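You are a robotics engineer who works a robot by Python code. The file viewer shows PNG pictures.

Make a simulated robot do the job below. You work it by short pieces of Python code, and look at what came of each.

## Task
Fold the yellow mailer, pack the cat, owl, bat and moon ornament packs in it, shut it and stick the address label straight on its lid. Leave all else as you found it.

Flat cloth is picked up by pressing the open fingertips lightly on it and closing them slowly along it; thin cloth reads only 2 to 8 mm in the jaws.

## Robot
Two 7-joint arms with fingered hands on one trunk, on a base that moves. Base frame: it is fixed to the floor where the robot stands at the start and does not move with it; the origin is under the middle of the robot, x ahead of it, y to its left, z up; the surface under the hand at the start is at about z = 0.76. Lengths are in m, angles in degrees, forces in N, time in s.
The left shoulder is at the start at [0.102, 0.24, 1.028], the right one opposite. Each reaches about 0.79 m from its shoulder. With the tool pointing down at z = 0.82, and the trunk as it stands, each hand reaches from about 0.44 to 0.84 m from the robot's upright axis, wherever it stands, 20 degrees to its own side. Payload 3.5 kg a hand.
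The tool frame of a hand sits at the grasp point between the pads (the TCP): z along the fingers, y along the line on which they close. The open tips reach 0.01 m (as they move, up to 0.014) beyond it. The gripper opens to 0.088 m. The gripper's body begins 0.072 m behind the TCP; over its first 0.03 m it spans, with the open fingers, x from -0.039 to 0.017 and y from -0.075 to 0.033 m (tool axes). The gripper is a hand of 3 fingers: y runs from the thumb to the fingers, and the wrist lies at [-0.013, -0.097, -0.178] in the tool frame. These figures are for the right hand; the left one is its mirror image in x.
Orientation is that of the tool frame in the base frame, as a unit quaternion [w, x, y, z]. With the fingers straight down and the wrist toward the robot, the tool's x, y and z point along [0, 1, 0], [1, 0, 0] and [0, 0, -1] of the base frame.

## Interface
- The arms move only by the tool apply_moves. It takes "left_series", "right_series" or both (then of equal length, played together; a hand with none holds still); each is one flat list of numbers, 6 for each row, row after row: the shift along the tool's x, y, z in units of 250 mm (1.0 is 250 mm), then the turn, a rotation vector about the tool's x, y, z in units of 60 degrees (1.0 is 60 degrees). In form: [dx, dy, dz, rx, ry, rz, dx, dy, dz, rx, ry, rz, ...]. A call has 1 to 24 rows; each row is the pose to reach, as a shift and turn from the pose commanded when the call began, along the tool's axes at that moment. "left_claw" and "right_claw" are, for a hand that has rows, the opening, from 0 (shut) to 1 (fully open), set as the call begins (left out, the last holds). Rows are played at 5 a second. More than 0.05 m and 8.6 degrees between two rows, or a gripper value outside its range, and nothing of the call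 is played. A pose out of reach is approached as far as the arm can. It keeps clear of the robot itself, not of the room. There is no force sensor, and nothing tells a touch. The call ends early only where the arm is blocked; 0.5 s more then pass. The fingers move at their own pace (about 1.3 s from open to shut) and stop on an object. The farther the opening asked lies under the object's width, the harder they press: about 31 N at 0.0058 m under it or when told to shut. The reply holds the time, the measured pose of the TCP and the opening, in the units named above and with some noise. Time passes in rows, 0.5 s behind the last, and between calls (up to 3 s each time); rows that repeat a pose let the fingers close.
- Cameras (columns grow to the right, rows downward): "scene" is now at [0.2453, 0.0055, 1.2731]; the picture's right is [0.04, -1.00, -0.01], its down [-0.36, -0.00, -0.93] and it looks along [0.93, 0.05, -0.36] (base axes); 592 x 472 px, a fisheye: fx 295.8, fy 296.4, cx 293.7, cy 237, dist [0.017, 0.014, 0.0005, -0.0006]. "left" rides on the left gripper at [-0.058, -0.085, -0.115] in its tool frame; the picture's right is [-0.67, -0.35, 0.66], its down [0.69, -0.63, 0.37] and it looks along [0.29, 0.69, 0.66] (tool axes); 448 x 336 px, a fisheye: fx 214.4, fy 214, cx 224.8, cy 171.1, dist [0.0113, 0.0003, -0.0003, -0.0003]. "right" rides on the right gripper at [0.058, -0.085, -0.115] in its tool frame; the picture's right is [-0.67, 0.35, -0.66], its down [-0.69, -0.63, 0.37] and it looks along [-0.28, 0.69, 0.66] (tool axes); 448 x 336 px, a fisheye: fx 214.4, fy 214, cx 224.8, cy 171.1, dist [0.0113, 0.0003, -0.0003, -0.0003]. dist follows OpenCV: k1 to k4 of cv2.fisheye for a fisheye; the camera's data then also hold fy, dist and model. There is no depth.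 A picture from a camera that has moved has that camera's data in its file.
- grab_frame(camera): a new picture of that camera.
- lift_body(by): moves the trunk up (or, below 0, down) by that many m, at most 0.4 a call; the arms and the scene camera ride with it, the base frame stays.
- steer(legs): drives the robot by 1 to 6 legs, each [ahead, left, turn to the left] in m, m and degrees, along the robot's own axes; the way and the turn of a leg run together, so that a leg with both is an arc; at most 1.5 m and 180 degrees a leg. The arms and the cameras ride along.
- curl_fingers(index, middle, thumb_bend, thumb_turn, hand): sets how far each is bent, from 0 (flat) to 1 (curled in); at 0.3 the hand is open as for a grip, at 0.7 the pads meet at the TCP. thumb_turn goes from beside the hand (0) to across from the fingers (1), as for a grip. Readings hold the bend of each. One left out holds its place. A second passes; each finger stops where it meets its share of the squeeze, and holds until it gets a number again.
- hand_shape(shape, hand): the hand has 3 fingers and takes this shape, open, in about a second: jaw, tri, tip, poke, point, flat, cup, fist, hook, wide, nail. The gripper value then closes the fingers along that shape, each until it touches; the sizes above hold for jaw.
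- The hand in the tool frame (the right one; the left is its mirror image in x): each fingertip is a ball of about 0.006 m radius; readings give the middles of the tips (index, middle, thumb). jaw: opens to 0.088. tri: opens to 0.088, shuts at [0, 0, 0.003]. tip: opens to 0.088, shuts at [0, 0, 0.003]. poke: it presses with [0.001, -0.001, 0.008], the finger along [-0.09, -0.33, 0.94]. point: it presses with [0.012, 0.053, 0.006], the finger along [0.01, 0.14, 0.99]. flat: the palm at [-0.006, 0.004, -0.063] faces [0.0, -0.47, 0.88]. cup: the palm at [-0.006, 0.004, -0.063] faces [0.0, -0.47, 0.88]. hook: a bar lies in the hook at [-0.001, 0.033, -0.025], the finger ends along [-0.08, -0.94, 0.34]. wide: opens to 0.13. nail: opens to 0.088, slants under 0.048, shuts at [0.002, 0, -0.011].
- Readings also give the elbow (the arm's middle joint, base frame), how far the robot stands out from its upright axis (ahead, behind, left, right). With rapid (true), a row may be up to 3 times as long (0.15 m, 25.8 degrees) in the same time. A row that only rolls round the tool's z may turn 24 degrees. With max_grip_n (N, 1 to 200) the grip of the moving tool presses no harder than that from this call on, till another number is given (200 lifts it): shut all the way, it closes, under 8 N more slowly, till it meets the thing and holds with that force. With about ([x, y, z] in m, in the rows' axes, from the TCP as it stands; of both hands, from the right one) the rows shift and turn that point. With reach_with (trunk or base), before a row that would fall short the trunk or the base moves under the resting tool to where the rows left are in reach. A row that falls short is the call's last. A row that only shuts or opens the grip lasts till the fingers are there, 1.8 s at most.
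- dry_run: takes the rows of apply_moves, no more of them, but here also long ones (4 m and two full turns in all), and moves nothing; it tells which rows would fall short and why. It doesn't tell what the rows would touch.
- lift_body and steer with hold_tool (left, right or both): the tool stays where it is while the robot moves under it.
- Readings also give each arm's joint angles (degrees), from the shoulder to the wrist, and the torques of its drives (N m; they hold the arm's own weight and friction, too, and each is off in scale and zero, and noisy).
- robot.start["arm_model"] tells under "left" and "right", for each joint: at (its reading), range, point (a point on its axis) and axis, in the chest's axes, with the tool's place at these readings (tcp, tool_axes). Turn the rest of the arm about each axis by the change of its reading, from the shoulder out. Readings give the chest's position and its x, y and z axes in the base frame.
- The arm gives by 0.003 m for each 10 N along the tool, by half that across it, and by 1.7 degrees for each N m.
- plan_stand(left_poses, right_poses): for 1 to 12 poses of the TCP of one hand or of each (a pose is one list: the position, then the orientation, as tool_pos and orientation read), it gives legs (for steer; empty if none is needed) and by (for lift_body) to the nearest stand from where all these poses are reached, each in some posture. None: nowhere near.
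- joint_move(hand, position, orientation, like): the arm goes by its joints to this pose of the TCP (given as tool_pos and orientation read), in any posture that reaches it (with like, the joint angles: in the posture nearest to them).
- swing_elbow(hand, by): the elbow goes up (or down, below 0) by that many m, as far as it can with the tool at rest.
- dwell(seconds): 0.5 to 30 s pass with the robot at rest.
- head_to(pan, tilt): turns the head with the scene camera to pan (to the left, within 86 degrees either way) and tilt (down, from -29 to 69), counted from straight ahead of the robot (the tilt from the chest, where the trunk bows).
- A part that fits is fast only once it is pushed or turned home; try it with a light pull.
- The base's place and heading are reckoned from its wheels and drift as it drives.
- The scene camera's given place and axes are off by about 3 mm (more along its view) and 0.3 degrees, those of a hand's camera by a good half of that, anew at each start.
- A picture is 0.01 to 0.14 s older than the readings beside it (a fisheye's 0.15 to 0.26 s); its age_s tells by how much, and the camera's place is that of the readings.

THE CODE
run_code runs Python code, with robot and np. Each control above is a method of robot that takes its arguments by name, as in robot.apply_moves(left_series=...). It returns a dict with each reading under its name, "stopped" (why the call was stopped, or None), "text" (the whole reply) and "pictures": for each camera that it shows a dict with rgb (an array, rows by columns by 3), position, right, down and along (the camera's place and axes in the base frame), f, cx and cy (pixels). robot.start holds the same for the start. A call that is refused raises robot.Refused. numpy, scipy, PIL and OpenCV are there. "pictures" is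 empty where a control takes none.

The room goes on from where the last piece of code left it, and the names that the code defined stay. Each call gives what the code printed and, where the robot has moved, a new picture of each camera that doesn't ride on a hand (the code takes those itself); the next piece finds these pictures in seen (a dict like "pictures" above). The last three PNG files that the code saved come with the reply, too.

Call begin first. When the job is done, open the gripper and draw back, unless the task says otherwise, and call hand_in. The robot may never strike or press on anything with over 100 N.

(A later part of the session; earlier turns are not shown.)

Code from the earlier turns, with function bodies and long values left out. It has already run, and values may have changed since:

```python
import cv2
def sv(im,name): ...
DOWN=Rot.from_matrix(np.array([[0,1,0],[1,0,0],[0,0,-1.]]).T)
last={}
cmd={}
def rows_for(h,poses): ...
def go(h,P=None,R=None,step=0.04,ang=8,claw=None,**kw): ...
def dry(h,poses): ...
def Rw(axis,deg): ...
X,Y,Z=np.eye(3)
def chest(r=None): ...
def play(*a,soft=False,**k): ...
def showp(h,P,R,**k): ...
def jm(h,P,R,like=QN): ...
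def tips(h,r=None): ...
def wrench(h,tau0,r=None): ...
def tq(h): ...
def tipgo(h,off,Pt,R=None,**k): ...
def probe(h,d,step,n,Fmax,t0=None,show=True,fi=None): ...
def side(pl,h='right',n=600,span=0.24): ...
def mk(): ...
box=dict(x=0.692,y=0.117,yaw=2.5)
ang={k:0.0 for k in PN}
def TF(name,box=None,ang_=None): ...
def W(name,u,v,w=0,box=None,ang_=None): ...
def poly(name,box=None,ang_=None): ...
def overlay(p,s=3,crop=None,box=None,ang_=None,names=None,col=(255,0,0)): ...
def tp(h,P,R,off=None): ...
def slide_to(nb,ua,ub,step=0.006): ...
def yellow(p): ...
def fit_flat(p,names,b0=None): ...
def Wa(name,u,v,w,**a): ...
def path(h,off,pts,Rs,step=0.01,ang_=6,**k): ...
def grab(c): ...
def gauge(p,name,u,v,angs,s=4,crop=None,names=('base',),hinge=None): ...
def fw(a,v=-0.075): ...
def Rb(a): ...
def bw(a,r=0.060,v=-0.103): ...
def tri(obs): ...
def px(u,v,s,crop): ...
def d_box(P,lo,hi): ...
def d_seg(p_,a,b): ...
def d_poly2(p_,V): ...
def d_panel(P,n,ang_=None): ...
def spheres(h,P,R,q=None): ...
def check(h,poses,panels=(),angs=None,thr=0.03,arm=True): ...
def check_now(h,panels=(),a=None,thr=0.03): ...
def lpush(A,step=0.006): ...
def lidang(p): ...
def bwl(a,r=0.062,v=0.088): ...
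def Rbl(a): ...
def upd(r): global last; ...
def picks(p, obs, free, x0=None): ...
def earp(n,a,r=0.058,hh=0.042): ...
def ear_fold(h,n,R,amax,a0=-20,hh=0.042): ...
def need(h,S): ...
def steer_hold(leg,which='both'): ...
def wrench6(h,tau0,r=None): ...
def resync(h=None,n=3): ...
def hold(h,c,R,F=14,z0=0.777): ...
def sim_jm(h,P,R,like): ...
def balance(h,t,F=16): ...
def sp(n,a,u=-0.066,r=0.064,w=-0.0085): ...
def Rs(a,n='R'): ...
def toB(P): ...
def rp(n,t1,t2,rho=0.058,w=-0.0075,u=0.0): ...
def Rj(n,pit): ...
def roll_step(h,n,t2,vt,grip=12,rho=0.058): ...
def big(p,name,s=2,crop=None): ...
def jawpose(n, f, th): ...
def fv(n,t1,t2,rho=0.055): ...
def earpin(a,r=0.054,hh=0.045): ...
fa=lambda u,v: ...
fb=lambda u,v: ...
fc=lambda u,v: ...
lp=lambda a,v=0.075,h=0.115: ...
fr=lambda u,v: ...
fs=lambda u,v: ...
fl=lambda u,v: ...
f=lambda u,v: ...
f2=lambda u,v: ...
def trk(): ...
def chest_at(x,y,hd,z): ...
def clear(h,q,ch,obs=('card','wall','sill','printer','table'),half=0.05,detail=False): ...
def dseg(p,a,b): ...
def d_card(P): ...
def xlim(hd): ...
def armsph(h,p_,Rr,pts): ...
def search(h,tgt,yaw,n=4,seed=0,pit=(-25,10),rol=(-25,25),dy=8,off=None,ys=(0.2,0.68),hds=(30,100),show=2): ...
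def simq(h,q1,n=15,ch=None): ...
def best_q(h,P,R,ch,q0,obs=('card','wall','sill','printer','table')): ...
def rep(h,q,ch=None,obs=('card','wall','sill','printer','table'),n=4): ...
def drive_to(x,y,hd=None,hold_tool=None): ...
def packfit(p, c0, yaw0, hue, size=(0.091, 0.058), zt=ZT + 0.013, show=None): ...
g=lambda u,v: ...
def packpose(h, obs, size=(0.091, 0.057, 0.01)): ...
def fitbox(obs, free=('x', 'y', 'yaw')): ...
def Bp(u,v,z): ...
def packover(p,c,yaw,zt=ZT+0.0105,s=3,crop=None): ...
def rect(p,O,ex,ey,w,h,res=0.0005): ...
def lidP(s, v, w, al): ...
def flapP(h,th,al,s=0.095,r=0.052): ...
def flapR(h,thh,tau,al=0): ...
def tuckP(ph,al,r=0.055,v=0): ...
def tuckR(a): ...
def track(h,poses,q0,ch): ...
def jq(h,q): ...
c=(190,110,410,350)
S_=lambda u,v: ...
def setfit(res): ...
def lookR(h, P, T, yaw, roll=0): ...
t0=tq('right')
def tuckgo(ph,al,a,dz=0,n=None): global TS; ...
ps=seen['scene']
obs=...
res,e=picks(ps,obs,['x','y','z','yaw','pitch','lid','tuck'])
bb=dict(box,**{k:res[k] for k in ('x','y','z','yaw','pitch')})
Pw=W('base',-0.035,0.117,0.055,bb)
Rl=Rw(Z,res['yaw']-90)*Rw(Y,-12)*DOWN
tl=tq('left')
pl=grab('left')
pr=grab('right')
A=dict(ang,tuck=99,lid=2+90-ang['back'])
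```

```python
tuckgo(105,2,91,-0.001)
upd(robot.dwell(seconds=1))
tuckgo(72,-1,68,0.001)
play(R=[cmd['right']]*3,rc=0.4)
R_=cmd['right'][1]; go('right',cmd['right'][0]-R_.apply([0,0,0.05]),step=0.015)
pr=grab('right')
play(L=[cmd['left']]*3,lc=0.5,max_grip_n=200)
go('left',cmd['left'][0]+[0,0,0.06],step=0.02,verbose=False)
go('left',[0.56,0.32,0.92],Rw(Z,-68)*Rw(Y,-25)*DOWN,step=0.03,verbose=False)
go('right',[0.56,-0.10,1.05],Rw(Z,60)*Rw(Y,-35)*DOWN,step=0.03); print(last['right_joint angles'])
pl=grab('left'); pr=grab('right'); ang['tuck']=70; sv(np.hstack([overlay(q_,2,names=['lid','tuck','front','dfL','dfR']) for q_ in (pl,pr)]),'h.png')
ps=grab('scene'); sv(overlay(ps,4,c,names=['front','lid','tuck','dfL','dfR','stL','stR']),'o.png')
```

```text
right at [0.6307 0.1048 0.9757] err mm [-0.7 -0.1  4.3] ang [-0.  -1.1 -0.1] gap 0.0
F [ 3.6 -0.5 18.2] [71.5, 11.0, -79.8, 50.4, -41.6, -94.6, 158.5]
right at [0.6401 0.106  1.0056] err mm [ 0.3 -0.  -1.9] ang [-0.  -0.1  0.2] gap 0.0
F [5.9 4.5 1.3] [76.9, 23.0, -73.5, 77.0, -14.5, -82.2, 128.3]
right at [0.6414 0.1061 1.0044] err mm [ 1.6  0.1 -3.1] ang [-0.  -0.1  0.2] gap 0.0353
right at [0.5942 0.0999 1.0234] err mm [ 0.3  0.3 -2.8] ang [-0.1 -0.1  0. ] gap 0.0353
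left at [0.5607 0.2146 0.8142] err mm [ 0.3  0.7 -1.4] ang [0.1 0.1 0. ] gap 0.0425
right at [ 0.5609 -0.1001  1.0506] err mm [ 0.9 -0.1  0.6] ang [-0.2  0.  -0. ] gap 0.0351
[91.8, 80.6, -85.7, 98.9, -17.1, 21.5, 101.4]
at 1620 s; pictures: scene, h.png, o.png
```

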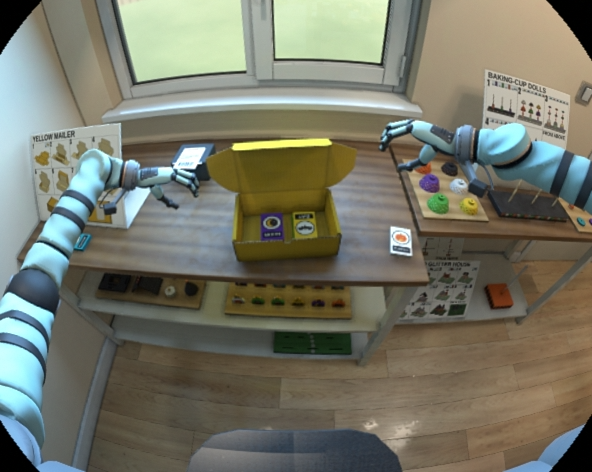

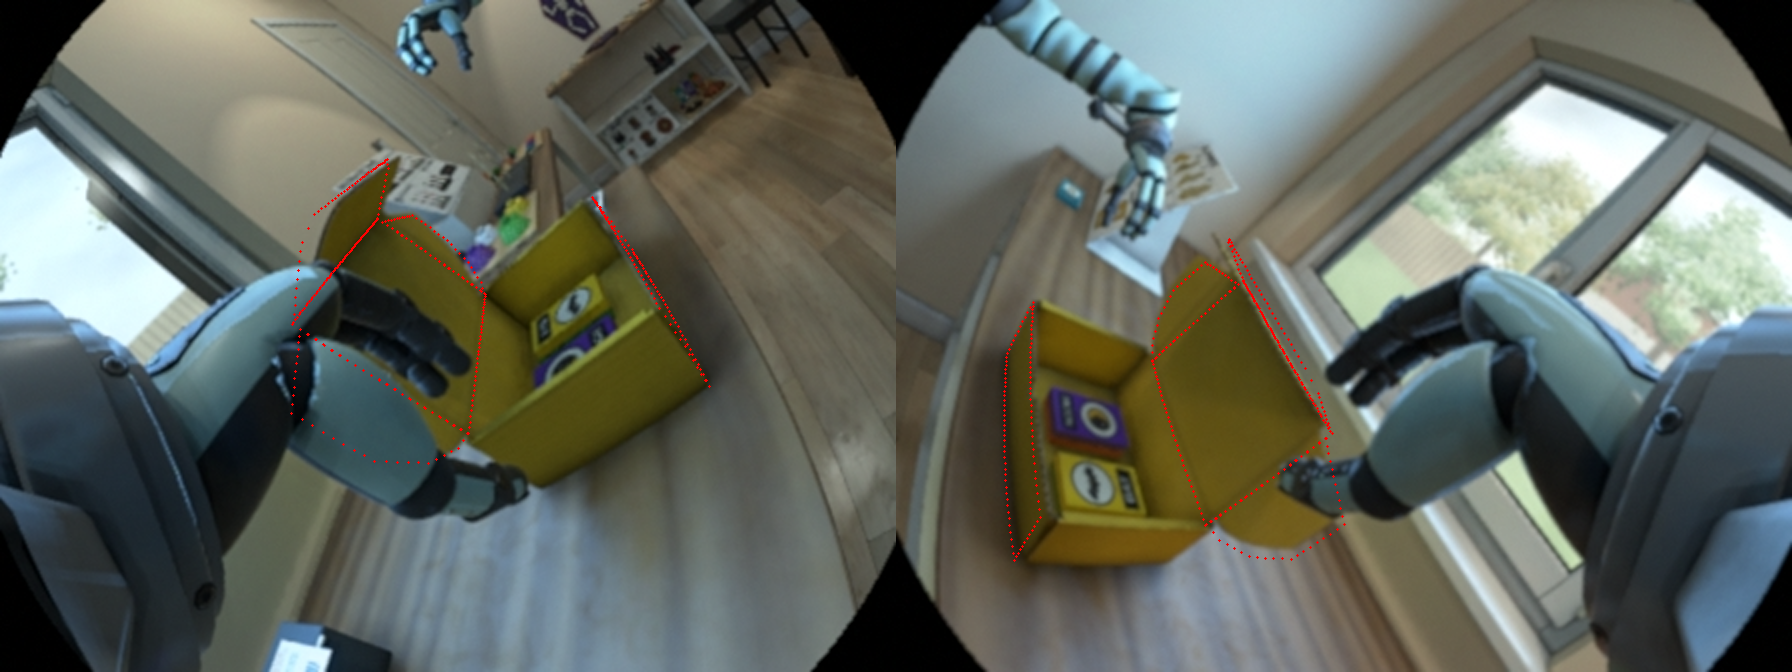

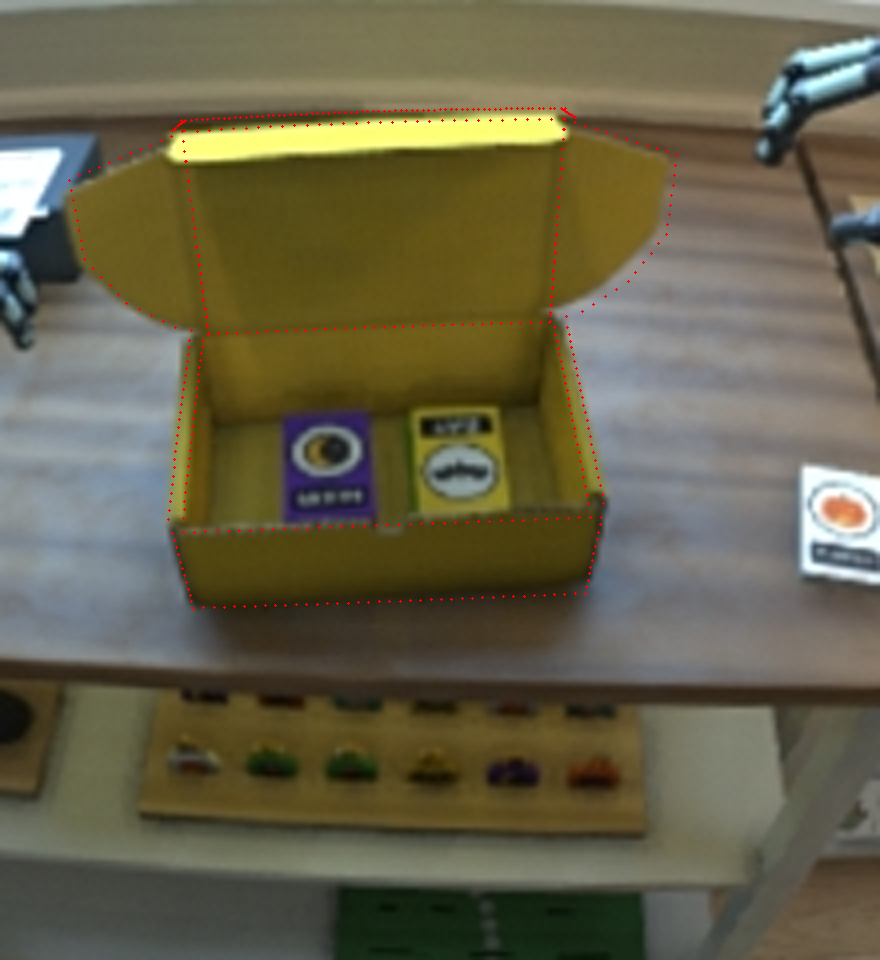

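```python
fr=lambda u,v: f2(u-896,v)
obs=[('front',-0.1547,0.119,S_(171,528),ps),('front',-0.1547,-0.119,S_(604,503),ps),('base',-0.078,0.120,S_(192,607),ps),('base',-0.078,-0.120,S_(591,585),ps),
('lid',0.1547,0.1095,S_(205,332),ps),('lid',0.1547,-0.1095,S_(548,313),ps),('dfL',0.2747,0.179,S_(65,197),ps),('dfR',0.2747,-0.179,S_(668,160),ps),('tuck',0.3777,0.09,S_(190,162),ps),('tuck',0.3777,-0.09,S_(540,141),ps),
('front',-0.1547,0.119,f2(662,310),pl),('base',-0.078,0.121,f2(709,383),pl),('base',0.078,0.121,f2(540,488),pl),('front',-0.1547,-0.119,f2(590,200),pl),('tuck',0.3777,-0.09,f2(390,160),pl),('lid',0.3047,-0.1095,f2(382,218),pl),
('front',-0.1547,0.119,fr(1035,302),pr),('front',-0.1547,-0.119,fr(1050,512),pr),('base',-0.078,-0.121,fr(1025,560),pr),('lid',0.1547,-0.1095,fr(1206,521),pr),('dfL',0.2747,0.179,fr(1204,257),pr)]
res,e=picks(ps,obs,['x','y','yaw','front','back','lid','tuck']); print(res,e); setfit(res); ang['dfL']=ang['dfR']=0
AL0=ang['back']+ang['lid']-90; print(AL0)
def dry2(L,R):
    return robot.dry_run(left_series=rows_for('left',L),right_series=rows_for('right',R))['text']
def seq(h,tau=20):
    S=[(flapP(h,0,AL0,r=0.10),flapR(h,10,tau)),(flapP(h,0,AL0),flapR(h,10,tau))]
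    S+=[(flapP(h,t,a),flapR(h,th,tau,ah)) for t,th,a,ah in ((25,25,AL0,0),(50,40,0,0),(75,56,3,0),(97,70,5,0),(97,70,25,0),(97,70,45,0))]
    return S
print(dry2(seq('left'),seq('right')))
for h in ('left','right'): track(h,seq(h),last[h+'_joint angles'],chest())
```

```text
{'x': 0.6108, 'y': 0.1039, 'yaw': 9.3932, 'front': 86.4726, 'back': 87.4872, 'lid': -0.2227, 'tuck': 73.5484} 3.8
-2.735500000000002
right hand would fall short: row 1 (row 1: the arm is stretched; short by 0.013 m and 5.0 degrees; another posture of the arm reaches the last pose; with reach_with the robot looks for a place from which the rows are in reach)
left fingertips at the last pose, as now bent (base frame): [[0.582, 0.23, 0.871], [0.576, 0.231, 0.858], [0.569, 0.175, 0.866]]
right fingertips at the last pose, as now bent (base frame): [[0.621, -0.019, 0.87], [0.617, -0.021, 0.857], [0.596, 0.022, 0.866]]
   [ 57  38 -20  47 119 -45  23] 0.000 elb [0.23 0.42 1.  ] wr [0.51 0.45 0.98]
   [ 57  33 -17  51 107 -42  30] 0.000 elb [0.23 0.4  0.98] wr [0.52 0.41 0.98]
   [ 47  36 -21  76  53 -31  85] 0.000 elb [0.19 0.42 0.95] wr [0.47 0.36 0.98]
   [ 38  16  -5  89  19 -49 104] 0.000 elb [0.17 0.33 0.89] wr [0.43 0.29 0.98]
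   [ 37  -2  -1  93 -12 -57 119] 0.000 elb [0.16 0.25 0.87] wr [0.42 0.21 0.98]
   [ 40 -10  -3  86 -35 -66 139] 0.000 elb [0.16 0.2  0.88] wr [0.43 0.15 0.98]
   [ 33 -10  -7  90 -37 -66 142] 0.000 elb [0.14 0.2  0.86] wr [0.4  0.14 0.95]
   [ 28 -10  -9  90 -42 -62 145] 0.000 elb [0.11 0.2  0.85] wr [0.38 0.14 0.92]
   [ 82  28 -93   5  -1  59 144] 0.012 elb [ 0.34 -0.26  1.07] wr [ 0.62 -0.26  0.99]
   [ 83  29 -91  17   1  47 146] 0.000 elb [ 0.35 -0.22  1.06] wr [ 0.62 -0.21  0.98]
   [ 73  46 -71  64  34  -2 127] 0.000 elb [ 0.32 -0.32  1.06] wr [ 0.56 -0.18  0.98]
   [ 49  29 -26  80  22 -39 119] 0.000 elb [ 0.27 -0.29  0.94] wr [ 0.5  -0.13  0.98]
   [ 42   5 -10  86  -5 -55 123] 0.000 elb [ 0.23 -0.19  0.88] wr [ 0.46 -0.06  0.98]
   [ 43  -8  -7  81 -30 -63 138] 0.000 elb [ 0.21 -0.12  0.89] wr [0.45 0.01 0.98]
   [ 37  -9 -10  86 -33 -61 139] 0.000 elb [ 0.18 -0.13  0.87] wr [0.42 0.   0.95]
   [ 32  -9 -11  86 -38 -57 141] 0.000 elb [ 0.16 -0.13  0.86] wr [ 0.41 -0.    0.92]
at 1620 s; pictures: scene
```

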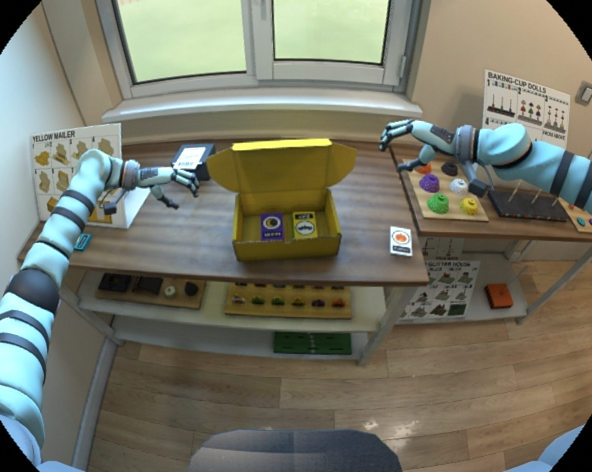

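```python
go('right',[0.50,-0.17,1.05],step=0.03,verbose=False)
drive_to(-0.015,0.0,9.4)
Pp=flapP('right',0,AL0,r=0.16)+Rw(Z,9.4).apply([-0.09,0,0.06]); Rr=flapR('right',25,25)
q=sim_jm('right',Pp,Rr,[50,45,-25,80,90,-35,50])
jm('right',Pp,Rr,q)
print(dry2(seq('left'),seq('right')))
ps=grab('scene'); sv(overlay(ps,4,c,names=['front','lid','tuck','dfL','dfR','stL','stR']),'o.png')
```

```text
base [-0.0149, 0.0024, 9.4] None {}
target [ 36.  62. -18.  98.  74. -37.  87.] 0.0
worst (np.float64(0.10861581603594932), 'tipF', 'dfR', np.float64(0.93))
right at [ 0.6501 -0.1617  0.9934] err mm [ 0.1  1.1 -0.1] ang [ 0.1 -0.2  0.2] gap 0.0351
[35.7, 62.2, -18.1, 98.5, 74.0, -36.2, 86.5] [0.2656, -0.444, 1.0115]
every row is in reach
left fingertips at the last pose, as now bent (base frame): [[0.581, 0.229, 0.874], [0.575, 0.23, 0.861], [0.568, 0.175, 0.87]]
right fingertips at the last pose, as now bent (base frame): [[0.62, -0.019, 0.873], [0.616, -0.023, 0.86], [0.594, 0.021, 0.869]]
at 1625 s; pictures: scene, o.png
```

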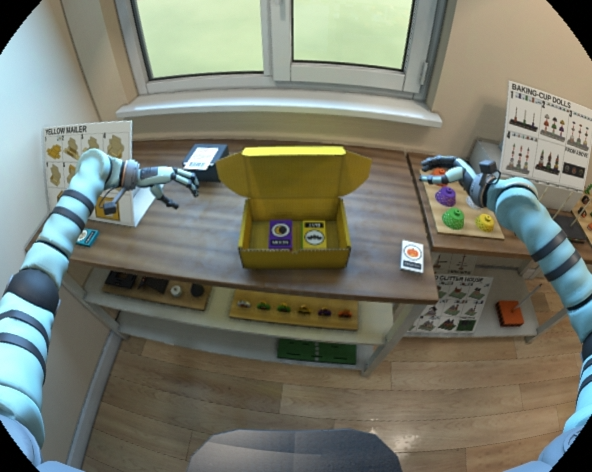

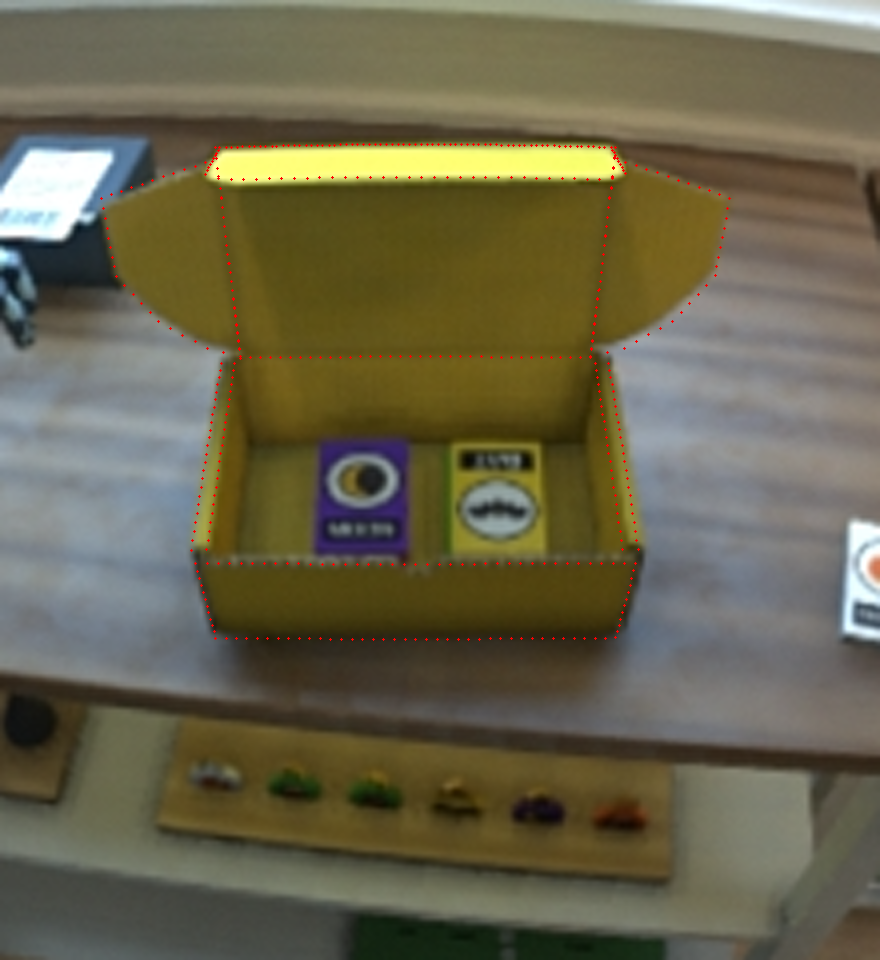

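```python
TAU=14; SP=0.102
def both(fn,n,**kw):
    L=[fn('left',k/n) for k in range(1,n+1)]; R=[fn('right',k/n) for k in range(1,n+1)]; return play(L=L,R=R,**kw)
PL=(flapP('left',0,AL0,s=SP,r=0.10),flapR('left',12,TAU)); PR=(flapP('right',0,AL0,s=SP,r=0.10),flapR('right',12,TAU))
go('left',PL[0]+Rw(Z,9.4).apply([-0.04,0.03,0.01]),flapR('left',20,25),step=0.03,claw=0.45,max_grip_n=200)
go('left',*PL,step=0.02); go('right',*PR,step=0.02,claw=0.45)
print(last['left_joint angles'],last['right_joint angles']); rep('left',last['left_joint angles'])
pl=grab('left'); pr=grab('right'); sv(np.hstack([overlay(q_,2,names=['lid','tuck','front','dfL','dfR']) for q_ in (pl,pr)]),'h.png')
```

```text
left at [0.6162 0.3474 0.9521] err mm [-0.4 -0.2  1.6] ang [ 0.1 -0.  -0.3] gap 0.0391
left at [0.6611 0.3241 0.9411] err mm [ 0.2 -0.4  0.6] ang [ 0.1 -0.2 -0.3] gap 0.0391
right at [ 0.729  -0.0879  0.9413] err mm [-0.3  0.9  0.8] ang [ 0.   0.2 -0.1] gap 0.0393
[55.0, 42.0, -28.5, 56.0, 131.5, -37.0, 19.4] [52.1, 36.2, -14.5, 56.4, 116.7, -44.3, 27.1]
[55.0, 42.0, -28.0, 56.0, 132.0, -37.0, 19.0] elb [0.22 0.43 0.99] [(156, 'wrist', 'table'), (159, 'palm3', 'card'), (159, 'flange', 'card'), (160, 'link7', 'card')]
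at 1632 s; pictures: scene, h.png
```

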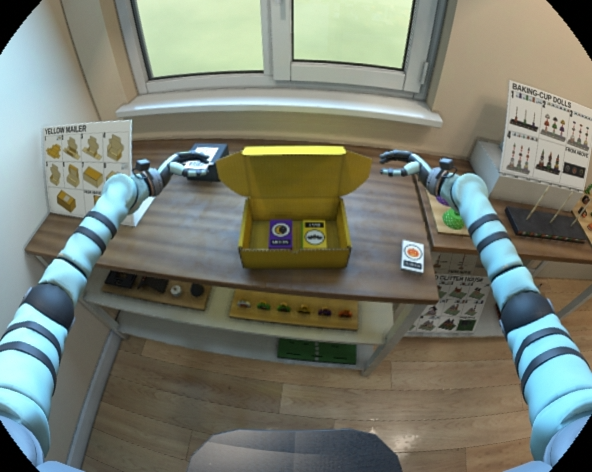

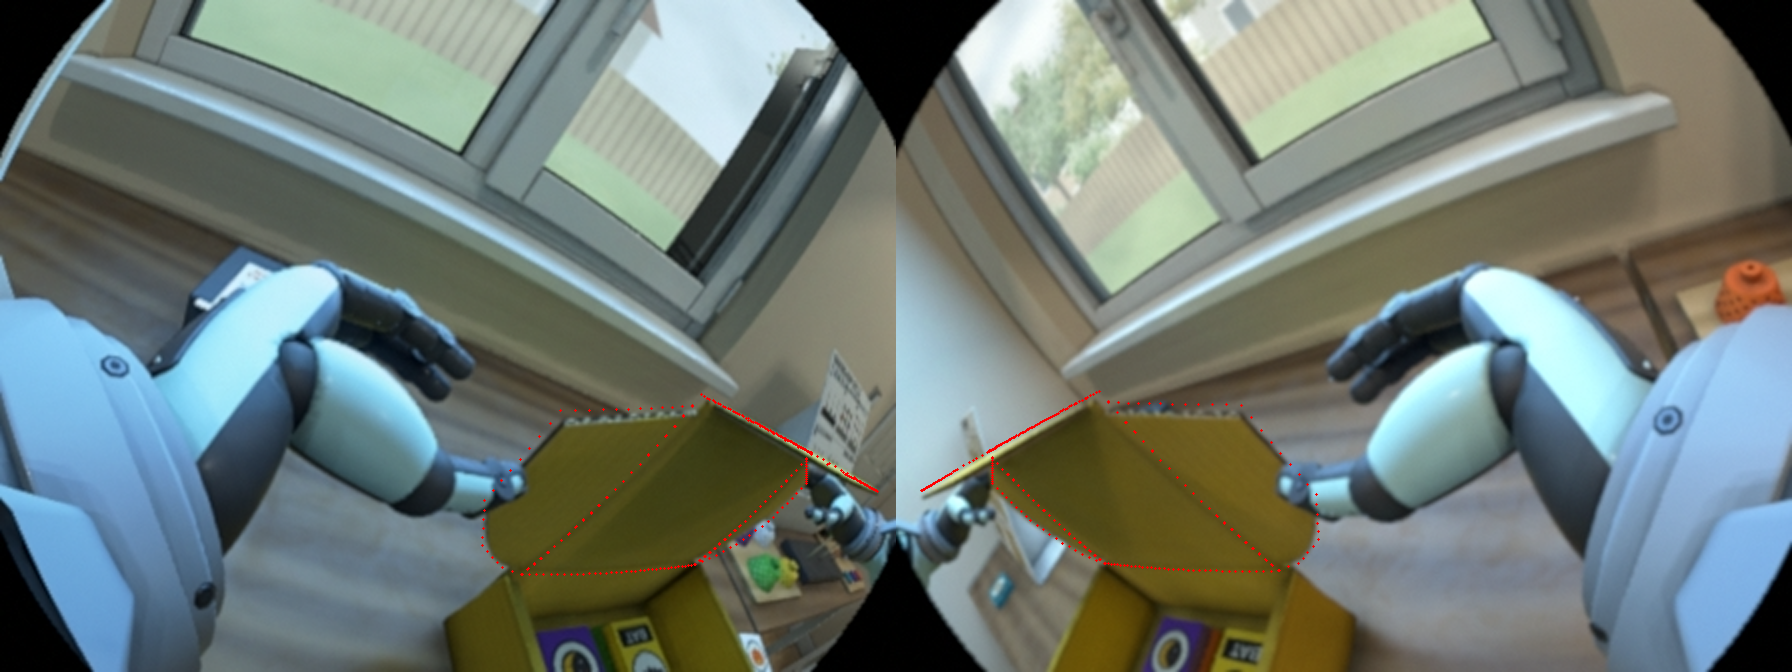

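```python
AL0=-1.7; RP=0.055
both(lambda h,t:(flapP(h,0,AL0,s=SP,r=0.10+(RP-0.10)*t),flapR(h,12,TAU)),4)
play(L=[cmd['left']]*4,R=[cmd['right']]*4,lc=0.0,rc=0.0)
tl=tq('left'); tr=tq('right')
FS=np.array([0,12,AL0,0,0.0])  # flap angle, hand angle, lid lean, hand lean, radial push
def flapgo(th,thh,al,ah=0,ds=0,n=None):
    global FS
    T=np.array([th,thh,al,ah,ds]); n=n or max(2,int(np.abs(T-FS)[:4].max()/2.5))
    def fn(h,t):
        x=FS+(T-FS)*t; return flapP(h,x[0],x[2],s=SP-x[4],r=RP),flapR(h,x[1],TAU,x[3])
    both(fn,n); FS=T; print('FL',wrench('left',tl).round(1),'FR',wrench('right',tr).round(1),last['left_joint angles'],last['right_joint angles'])
def show3(**a):
    global pl,pr,ps
    A=dict(ang,**a); pl=grab('left'); pr=grab('right'); ps=grab('scene')
    sv(np.hstack([overlay(q_,2,ang_=A,names=['lid','tuck','front','dfL','dfR']) for q_ in (pl,pr)]),'h.png')
    sv(overlay(ps,4,c,ang_=A,names=['front','lid','tuck','dfL','dfR','stL','stR']),'o.png')
flapgo(20,28,AL0,0,0.001); flapgo(45,40,0,0,0.002)
show3(dfL=45,dfR=45,lid=90-ang['back'])
```

```text
left at [0.6657 0.2786 0.9406] err mm [-0.8 -1.2  0. ] ang [ 0.1 -0.2 -0.3] gap 0.0391
right at [ 0.7194 -0.0437  0.9413] err mm [-0.8  1.   0.7] ang [-0.1  0.2 -0.2] gap 0.0393
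left at [0.6665 0.2794 0.9408] err mm [ 0.  -0.4  0.2] ang [ 0.1 -0.3 -0.3] gap 0.0
right at [ 0.7208 -0.0438  0.9401] err mm [ 0.6  0.9 -0.5] ang [-0.1  0.2 -0.2] gap 0.0001
left at [0.6473 0.2748 0.941 ] err mm [-1.1  1.3  0.9] ang [ 0.3 -0.1 -0.3] gap 0.0
right at [ 0.7004 -0.0446  0.9411] err mm [-0.6 -0.1  1. ] ang [-0.2 -0.   0.1] gap 0.0001
FL [-15.4   3.1   2.8] FR [ 5.7 -0.9  0.6] [77.9, 58.5, -89.2, 83.2, 131.7, 26.0, 30.5] [42.1, 32.7, -17.8, 82.1, 49.8, -28.7, 86.5]
left at [0.6267 0.2619 0.9403] err mm [-1.   4.8  1.7] ang [-0.2  0.1  0. ] gap 0.0
right at [ 0.6752 -0.0395  0.9397] err mm [-1.  -3.8  1.1] ang [-0.3 -0.1 -0.2] gap 0.0001
FL [-19.5   9.8   6.7] FR [15.3 -7.7  2.9] [83.7, 57.9, -98.0, 95.5, 146.1, 52.8, 10.4] [34.2, 14.8, -4.9, 94.1, 21.7, -43.5, 100.1]
at 1640 s; pictures: scene, h.png, o.png
```

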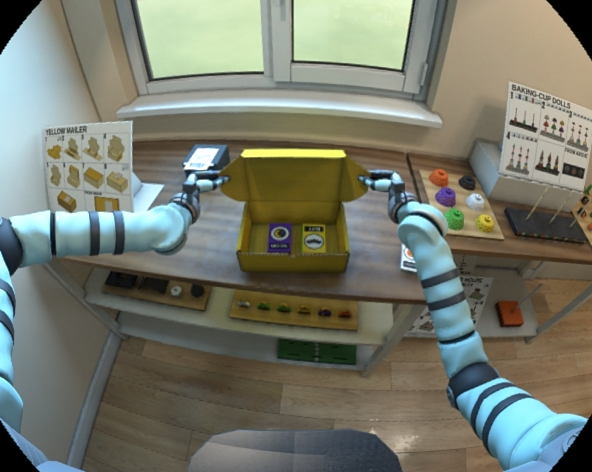

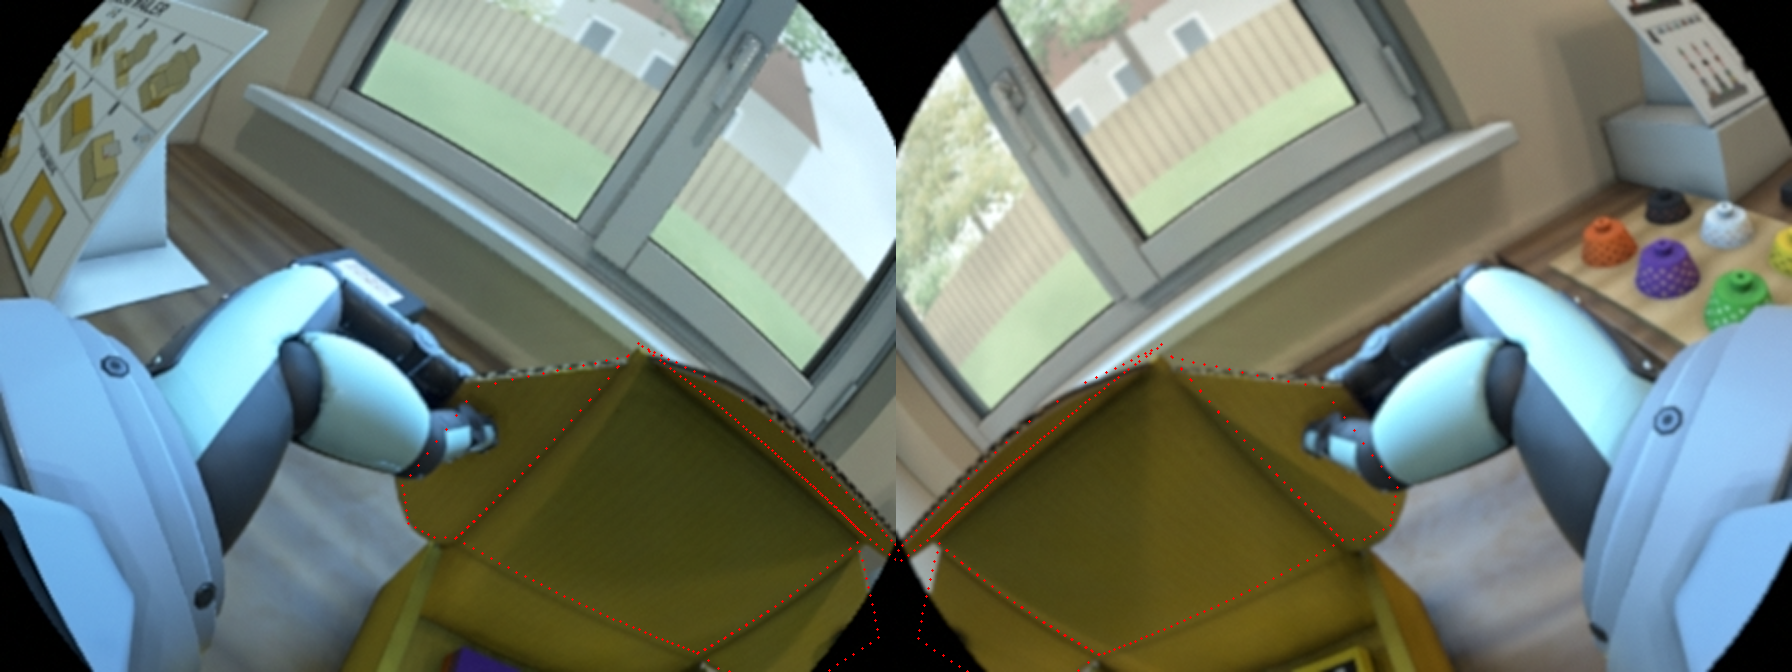

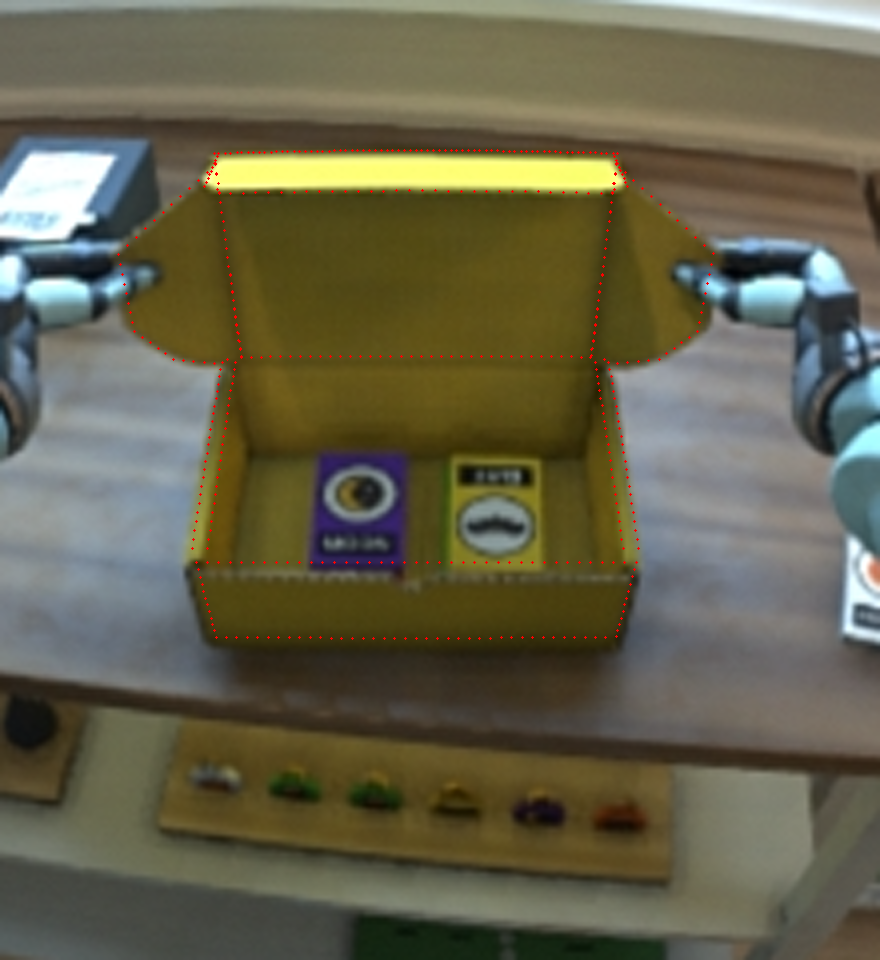

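```python
print(last['left_elbow'],last['right_elbow'])
box['x']-=0.005*np.cos(np.radians(9.4)); box['y']-=0.005*np.sin(np.radians(9.4)); FS[2]=-2.8
print(flapP('left',45,-2.8,s=SP-0.002,r=RP),cmd['left'][0])
def seq2(h,st):
    return [(flapP(h,t,a,s=SP-0.002,r=RP),flapR(h,th,TAU,ah)) for t,th,a,ah in st]
st=[(60,48,0,0),(75,56,2,0),(88,64,4,0),(100,72,5,0),(100,72,25,0),(100,72,45,0)]
print(dry2(seq2('left',st),seq2('right',st)))
for h in ('left','right'): track(h,seq2(h,st),last[h+'_joint angles'],chest())
```

```text
[0.2399, 0.4599, 1.1223] [0.2532, -0.2529, 0.8737]
[0.62766142 0.25709634 0.9404059 ] [0.62772899 0.25710812 0.93862548]
every row is in reach
left fingertips at the last pose, as now bent (base frame): [[0.566, 0.2, 0.876], [0.562, 0.202, 0.863], [0.562, 0.193, 0.872]]
right fingertips at the last pose, as now bent (base frame): [[0.598, 0.001, 0.875], [0.595, -0.002, 0.862], [0.592, 0.007, 0.871]]
   [ 78  54 -90  99 149  68  -5] 0.000 elb [0.24 0.45 1.09] wr [0.42 0.26 0.97]
   [ 70  48 -78 100 145  83 -20] 0.000 elb [0.24 0.43 1.05] wr [0.41 0.21 0.97]
   [ 62  39 -66  98 135  95 -35] 0.000 elb [0.24 0.4  1.  ] wr [0.41 0.17 0.97]
   [ 57  28 -56  93 123 104 -47] 0.000 elb [0.24 0.36 0.96] wr [0.42 0.14 0.96]
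   [ 47  24 -51  96 115 102 -50] 0.000 elb [0.21 0.35 0.92] wr [0.39 0.13 0.94]
   [ 40  20 -48  95 110  97 -48] 0.000 elb [0.17 0.33 0.89] wr [0.37 0.13 0.9 ]
   [ 32   4  -2  97   5 -47 106] 0.000 elb [ 0.23 -0.2   0.86] wr [ 0.48 -0.1   0.97]
   [ 31  -4  -3  98 -13 -50 116] 0.000 elb [ 0.21 -0.17  0.86] wr [ 0.46 -0.07  0.97]
   [ 31  -9  -6  96 -29 -55 130] 0.000 elb [ 0.2  -0.14  0.86] wr [ 0.44 -0.03  0.97]
   [ 34 -12  -9  91 -41 -62 144] 0.000 elb [ 0.21 -0.12  0.87] wr [0.44 0.01 0.96]
   [ 27 -11 -13  95 -44 -61 147] 0.000 elb [ 0.18 -0.13  0.85] wr [0.41 0.01 0.94]
   [ 22 -12 -14  94 -50 -57 152] 0.000 elb [ 0.15 -0.14  0.84] wr [0.39 0.01 0.9 ]
at 1640 s; pictures: scene
```

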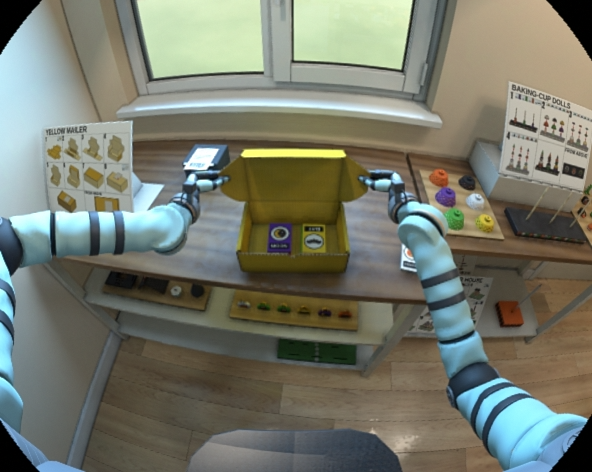

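```python
flapgo(70,54,0,0,0.002); flapgo(94,68,2,0,0.002)
show3(dfL=90,dfR=90,lid=92-ang['back']); print(last['left_elbow'],last['right_elbow'])
```

```text
left at [0.6127 0.2387 0.9396] err mm [-0.8  4.3  1. ] ang [ 0.2 -0.1  0.4] gap 0.0
right at [ 0.6558 -0.0221  0.94  ] err mm [ 0.5 -3.3  1.4] ang [-0.3 -0.2 -0.3] gap 0.0001
FL [-18.8  12.4   4.7] FR [20.9 -9.2  3.8] [87.6, 50.6, -101.0, 101.3, 149.7, 83.0, -3.3] [32.5, 8.9, -12.0, 99.6, -7.7, -55.1, 129.1]
left at [0.6081 0.2162 0.9367] err mm [-2.5  5.2  0.1] ang [ 0.6 -0.   1. ] gap 0.0
right at [ 0.645  -0.0021  0.9387] err mm [-0.1 -4.6  2.1] ang [-0.4 -0.2 -1.3] gap 0.0001
FL [-22.2  19.2   8.6] FR [ 30.6 -16.9   4.9] [89.5, 39.1, -100.4, 96.6, 150.3, 108.0, -13.8] [34.7, -0.3, -16.5, 95.0, -28.4, -69.5, 149.0]
[0.2987, 0.3759, 1.1154] [0.2326, -0.1728, 0.861]
at 1645 s; pictures: scene, h.png, o.png
```

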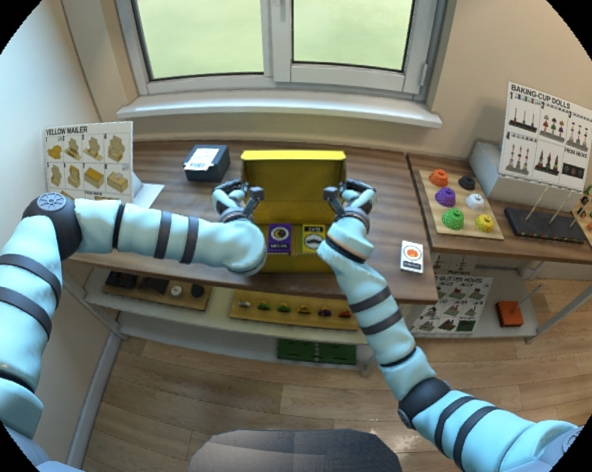

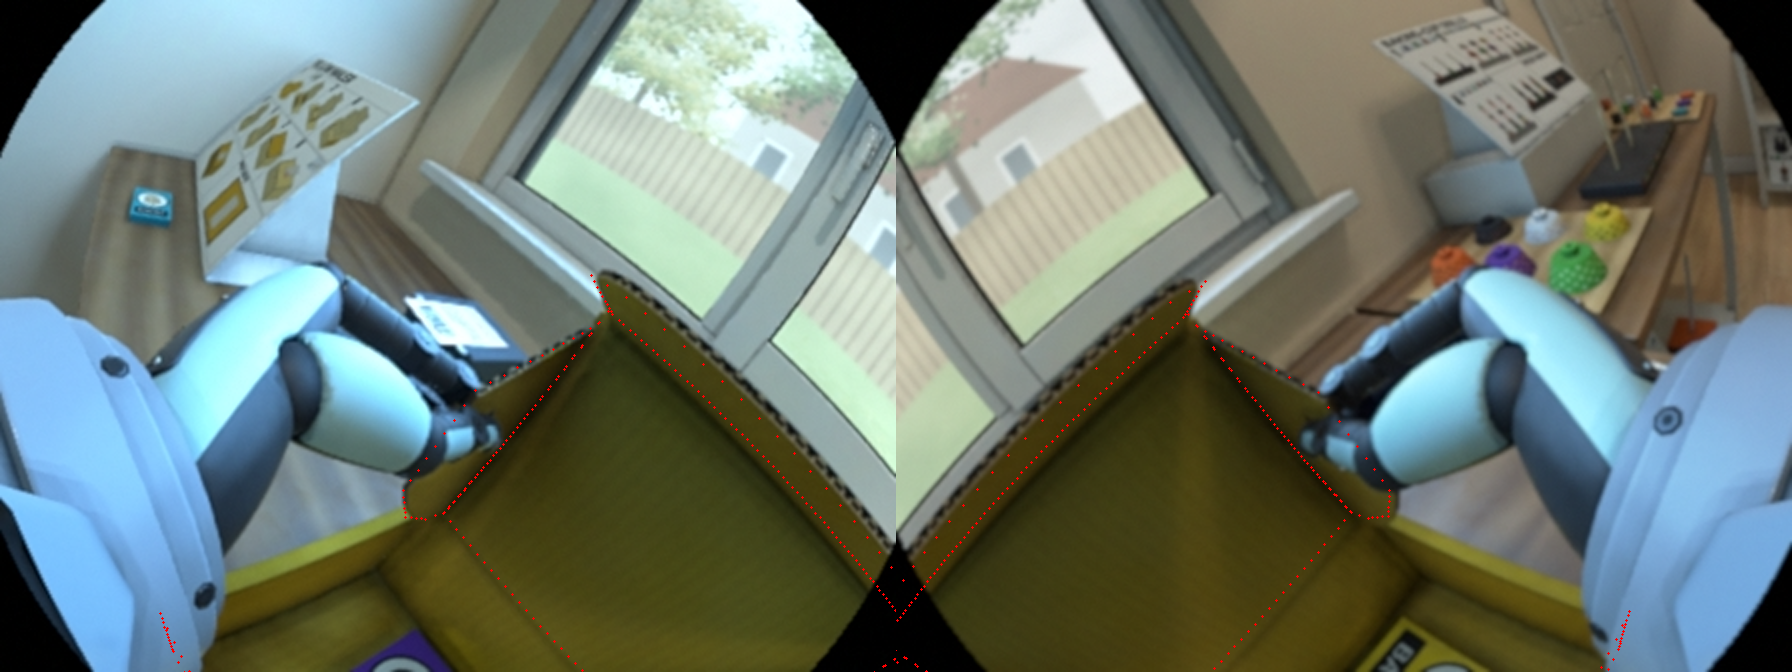

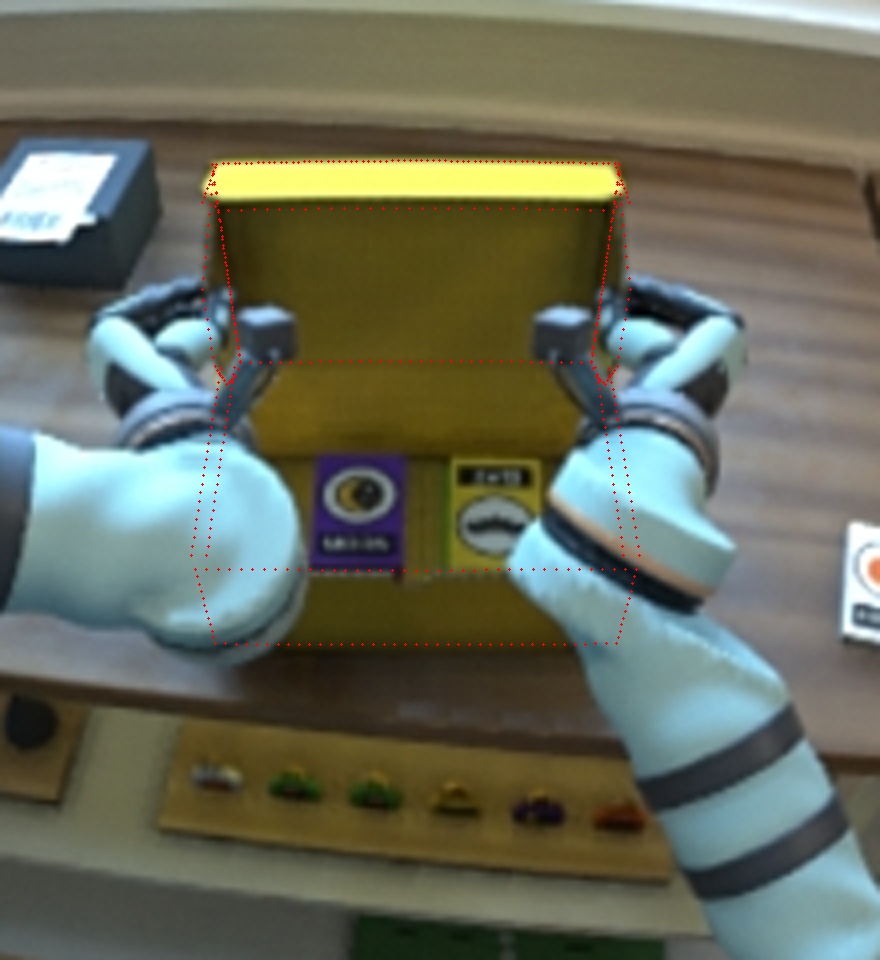

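```python
flapgo(102,75,3,0,0.002)
flapgo(102,75,28,0,0.003)
show3(dfL=97,dfR=97,lid=118-ang['back']); print(last['left_elbow'],last['right_elbow'])
```

```text
left at [0.6092 0.2094 0.9367] err mm [-2.  6.  1.] ang [0.  0.3 1. ] gap 0.0
right at [0.6445 0.0049 0.9386] err mm [ 1.3 -5.   2.9] ang [-0.2 -0.5 -1.3] gap 0.0001
FL [-19.9  20.1   6.6] FR [ 30.6 -16.6   3. ] [87.7, 34.2, -95.8, 92.4, 147.6, 118.3, -21.4] [37.5, -3.4, -18.0, 90.6, -34.0, -77.5, 158.0]
left at [0.5742 0.2025 0.905 ] err mm [-2.5  4.9  4.2] ang [-0.2 -0.8  1. ] gap 0.0
right at [6.072e-01 7.000e-04 9.049e-01] err mm [-1.5 -3.4  4.1] ang [ 0.2 -1.  -1.1] gap 0.0001
FL [-19.7  18.2  12.9] FR [ 32.8 -14.6  10.7] [83.0, 32.9, -97.4, 95.8, 138.4, 126.1, -22.5] [29.9, -1.9, -23.5, 94.2, -37.7, -77.6, 163.6]
[0.3, 0.3548, 1.068] [0.2056, -0.1685, 0.8532]
at 1648 s; pictures: scene, h.png, o.png
```

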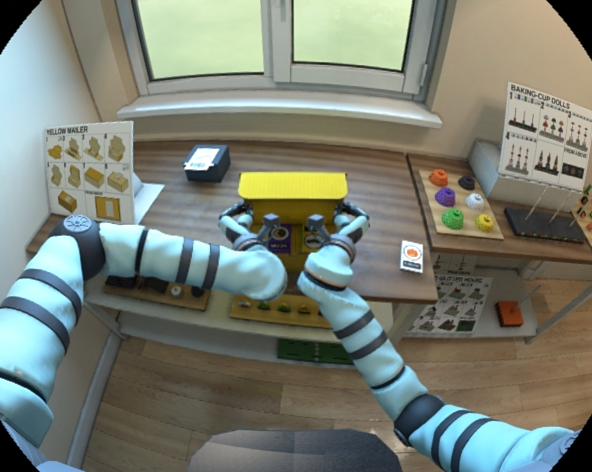

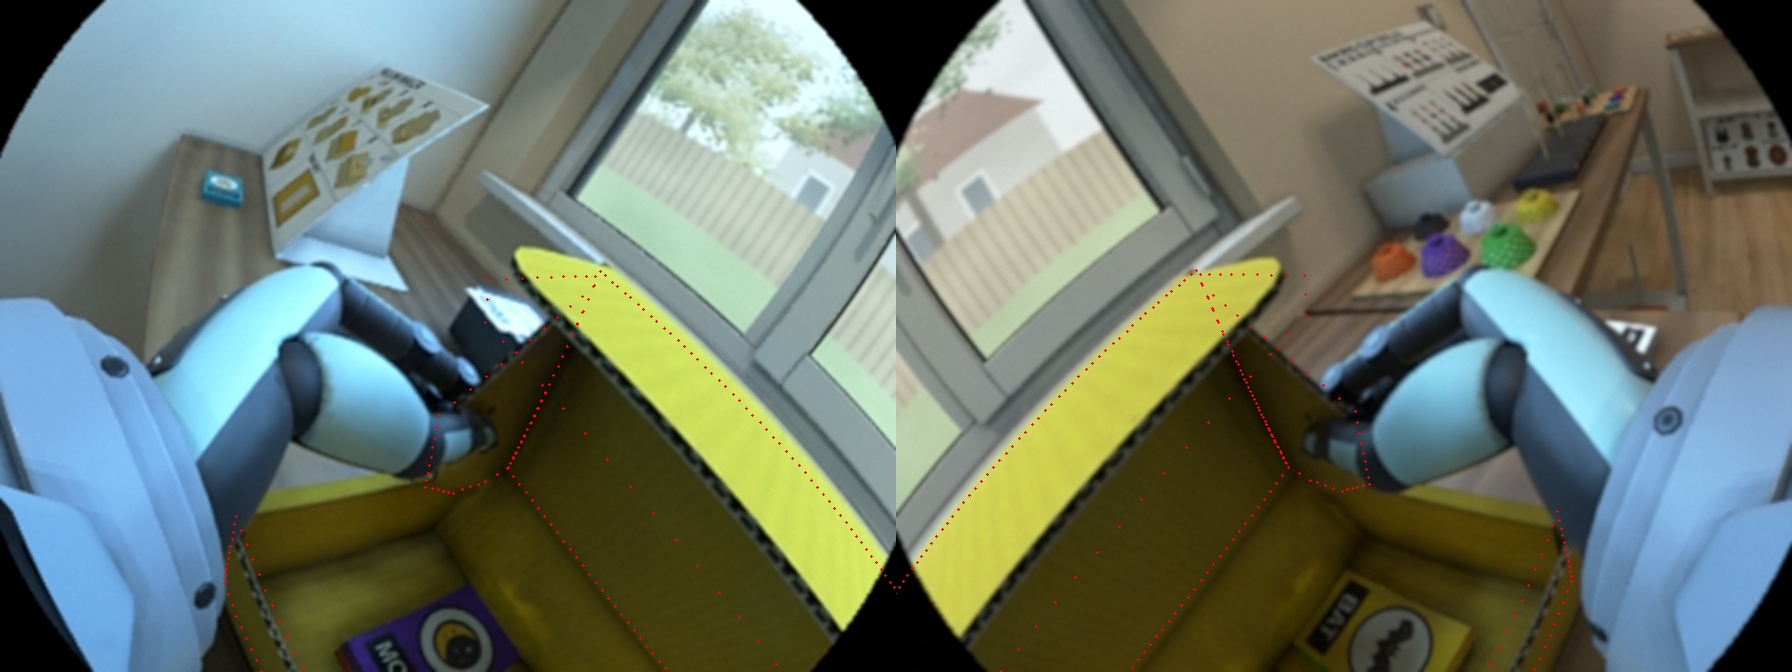

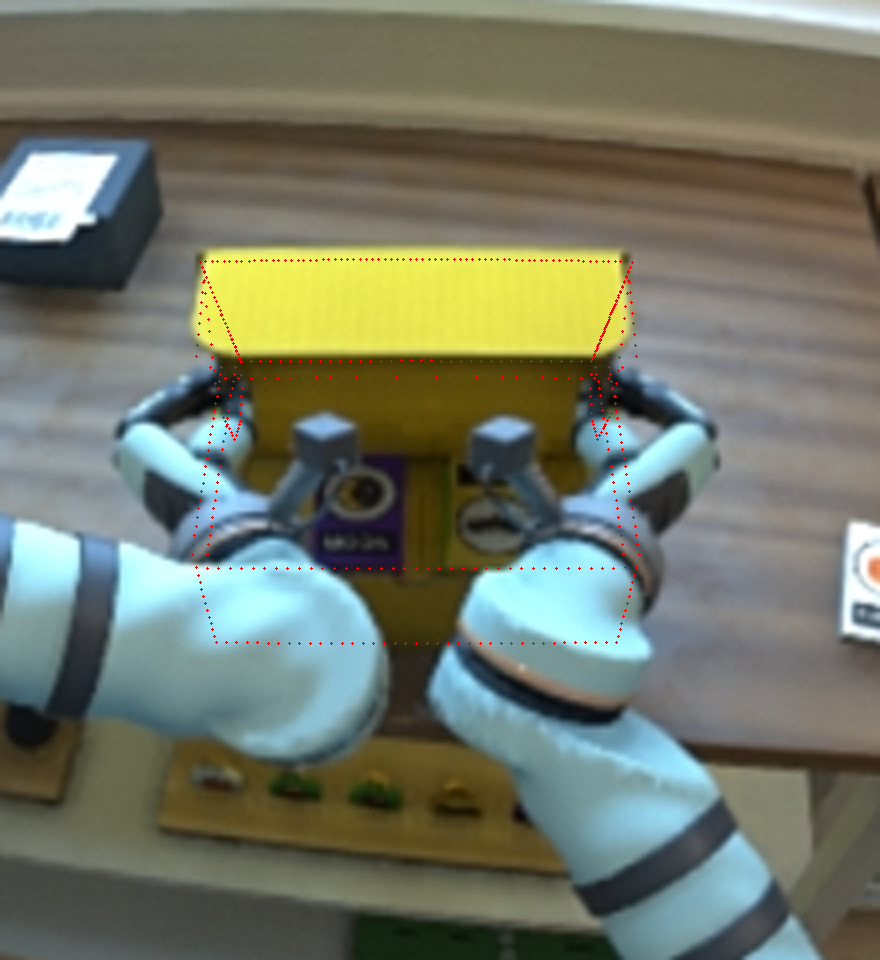

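```python
st=[(101,73,38,0),(100,71,49,0)]
print(dry2(seq2('left',st),seq2('right',st)))
flapgo(100,71,49,0,0.003)
show3(dfL=95,dfR=95,lid=137-ang['back'],tuck=70); print(last['left_elbow'],last['right_elbow']); print(tips('left').round(3),tips('right').round(3))
```

```text
every row is in reach
left fingertips at the last pose, as now bent (base frame): [[0.565, 0.203, 0.869], [0.561, 0.202, 0.855], [0.559, 0.191, 0.864]]
right fingertips at the last pose, as now bent (base frame): [[0.599, -0.001, 0.868], [0.594, -0.003, 0.854], [0.59, 0.007, 0.863]]
left at [0.5581 0.2022 0.8653] err mm [-2.2  5.3  2.6] ang [-0.2 -0.9  1.5] gap 0.0
right at [ 0.5918 -0.0042  0.8674] err mm [-1.1 -3.8  4.7] ang [-0.  -0.9 -1.6] gap 0.0001
FL [-13.2  16.9  10.3] FR [ 32.9 -10.6   5.5] [77.9, 32.8, -99.3, 95.8, 133.8, 123.2, -18.8] [25.2, 2.1, -27.0, 94.7, -38.7, -72.8, 166.6]
[0.2891, 0.3657, 1.0413] [0.1859, -0.1957, 0.8418]
[[0.564 0.207 0.871]
 [0.561 0.207 0.856]
 [0.559 0.196 0.864]] [[ 0.598 -0.006  0.872]
 [ 0.594 -0.006  0.858]
 [ 0.59   0.004  0.867]]
at 1650 s; pictures: scene, h.png, o.png
```

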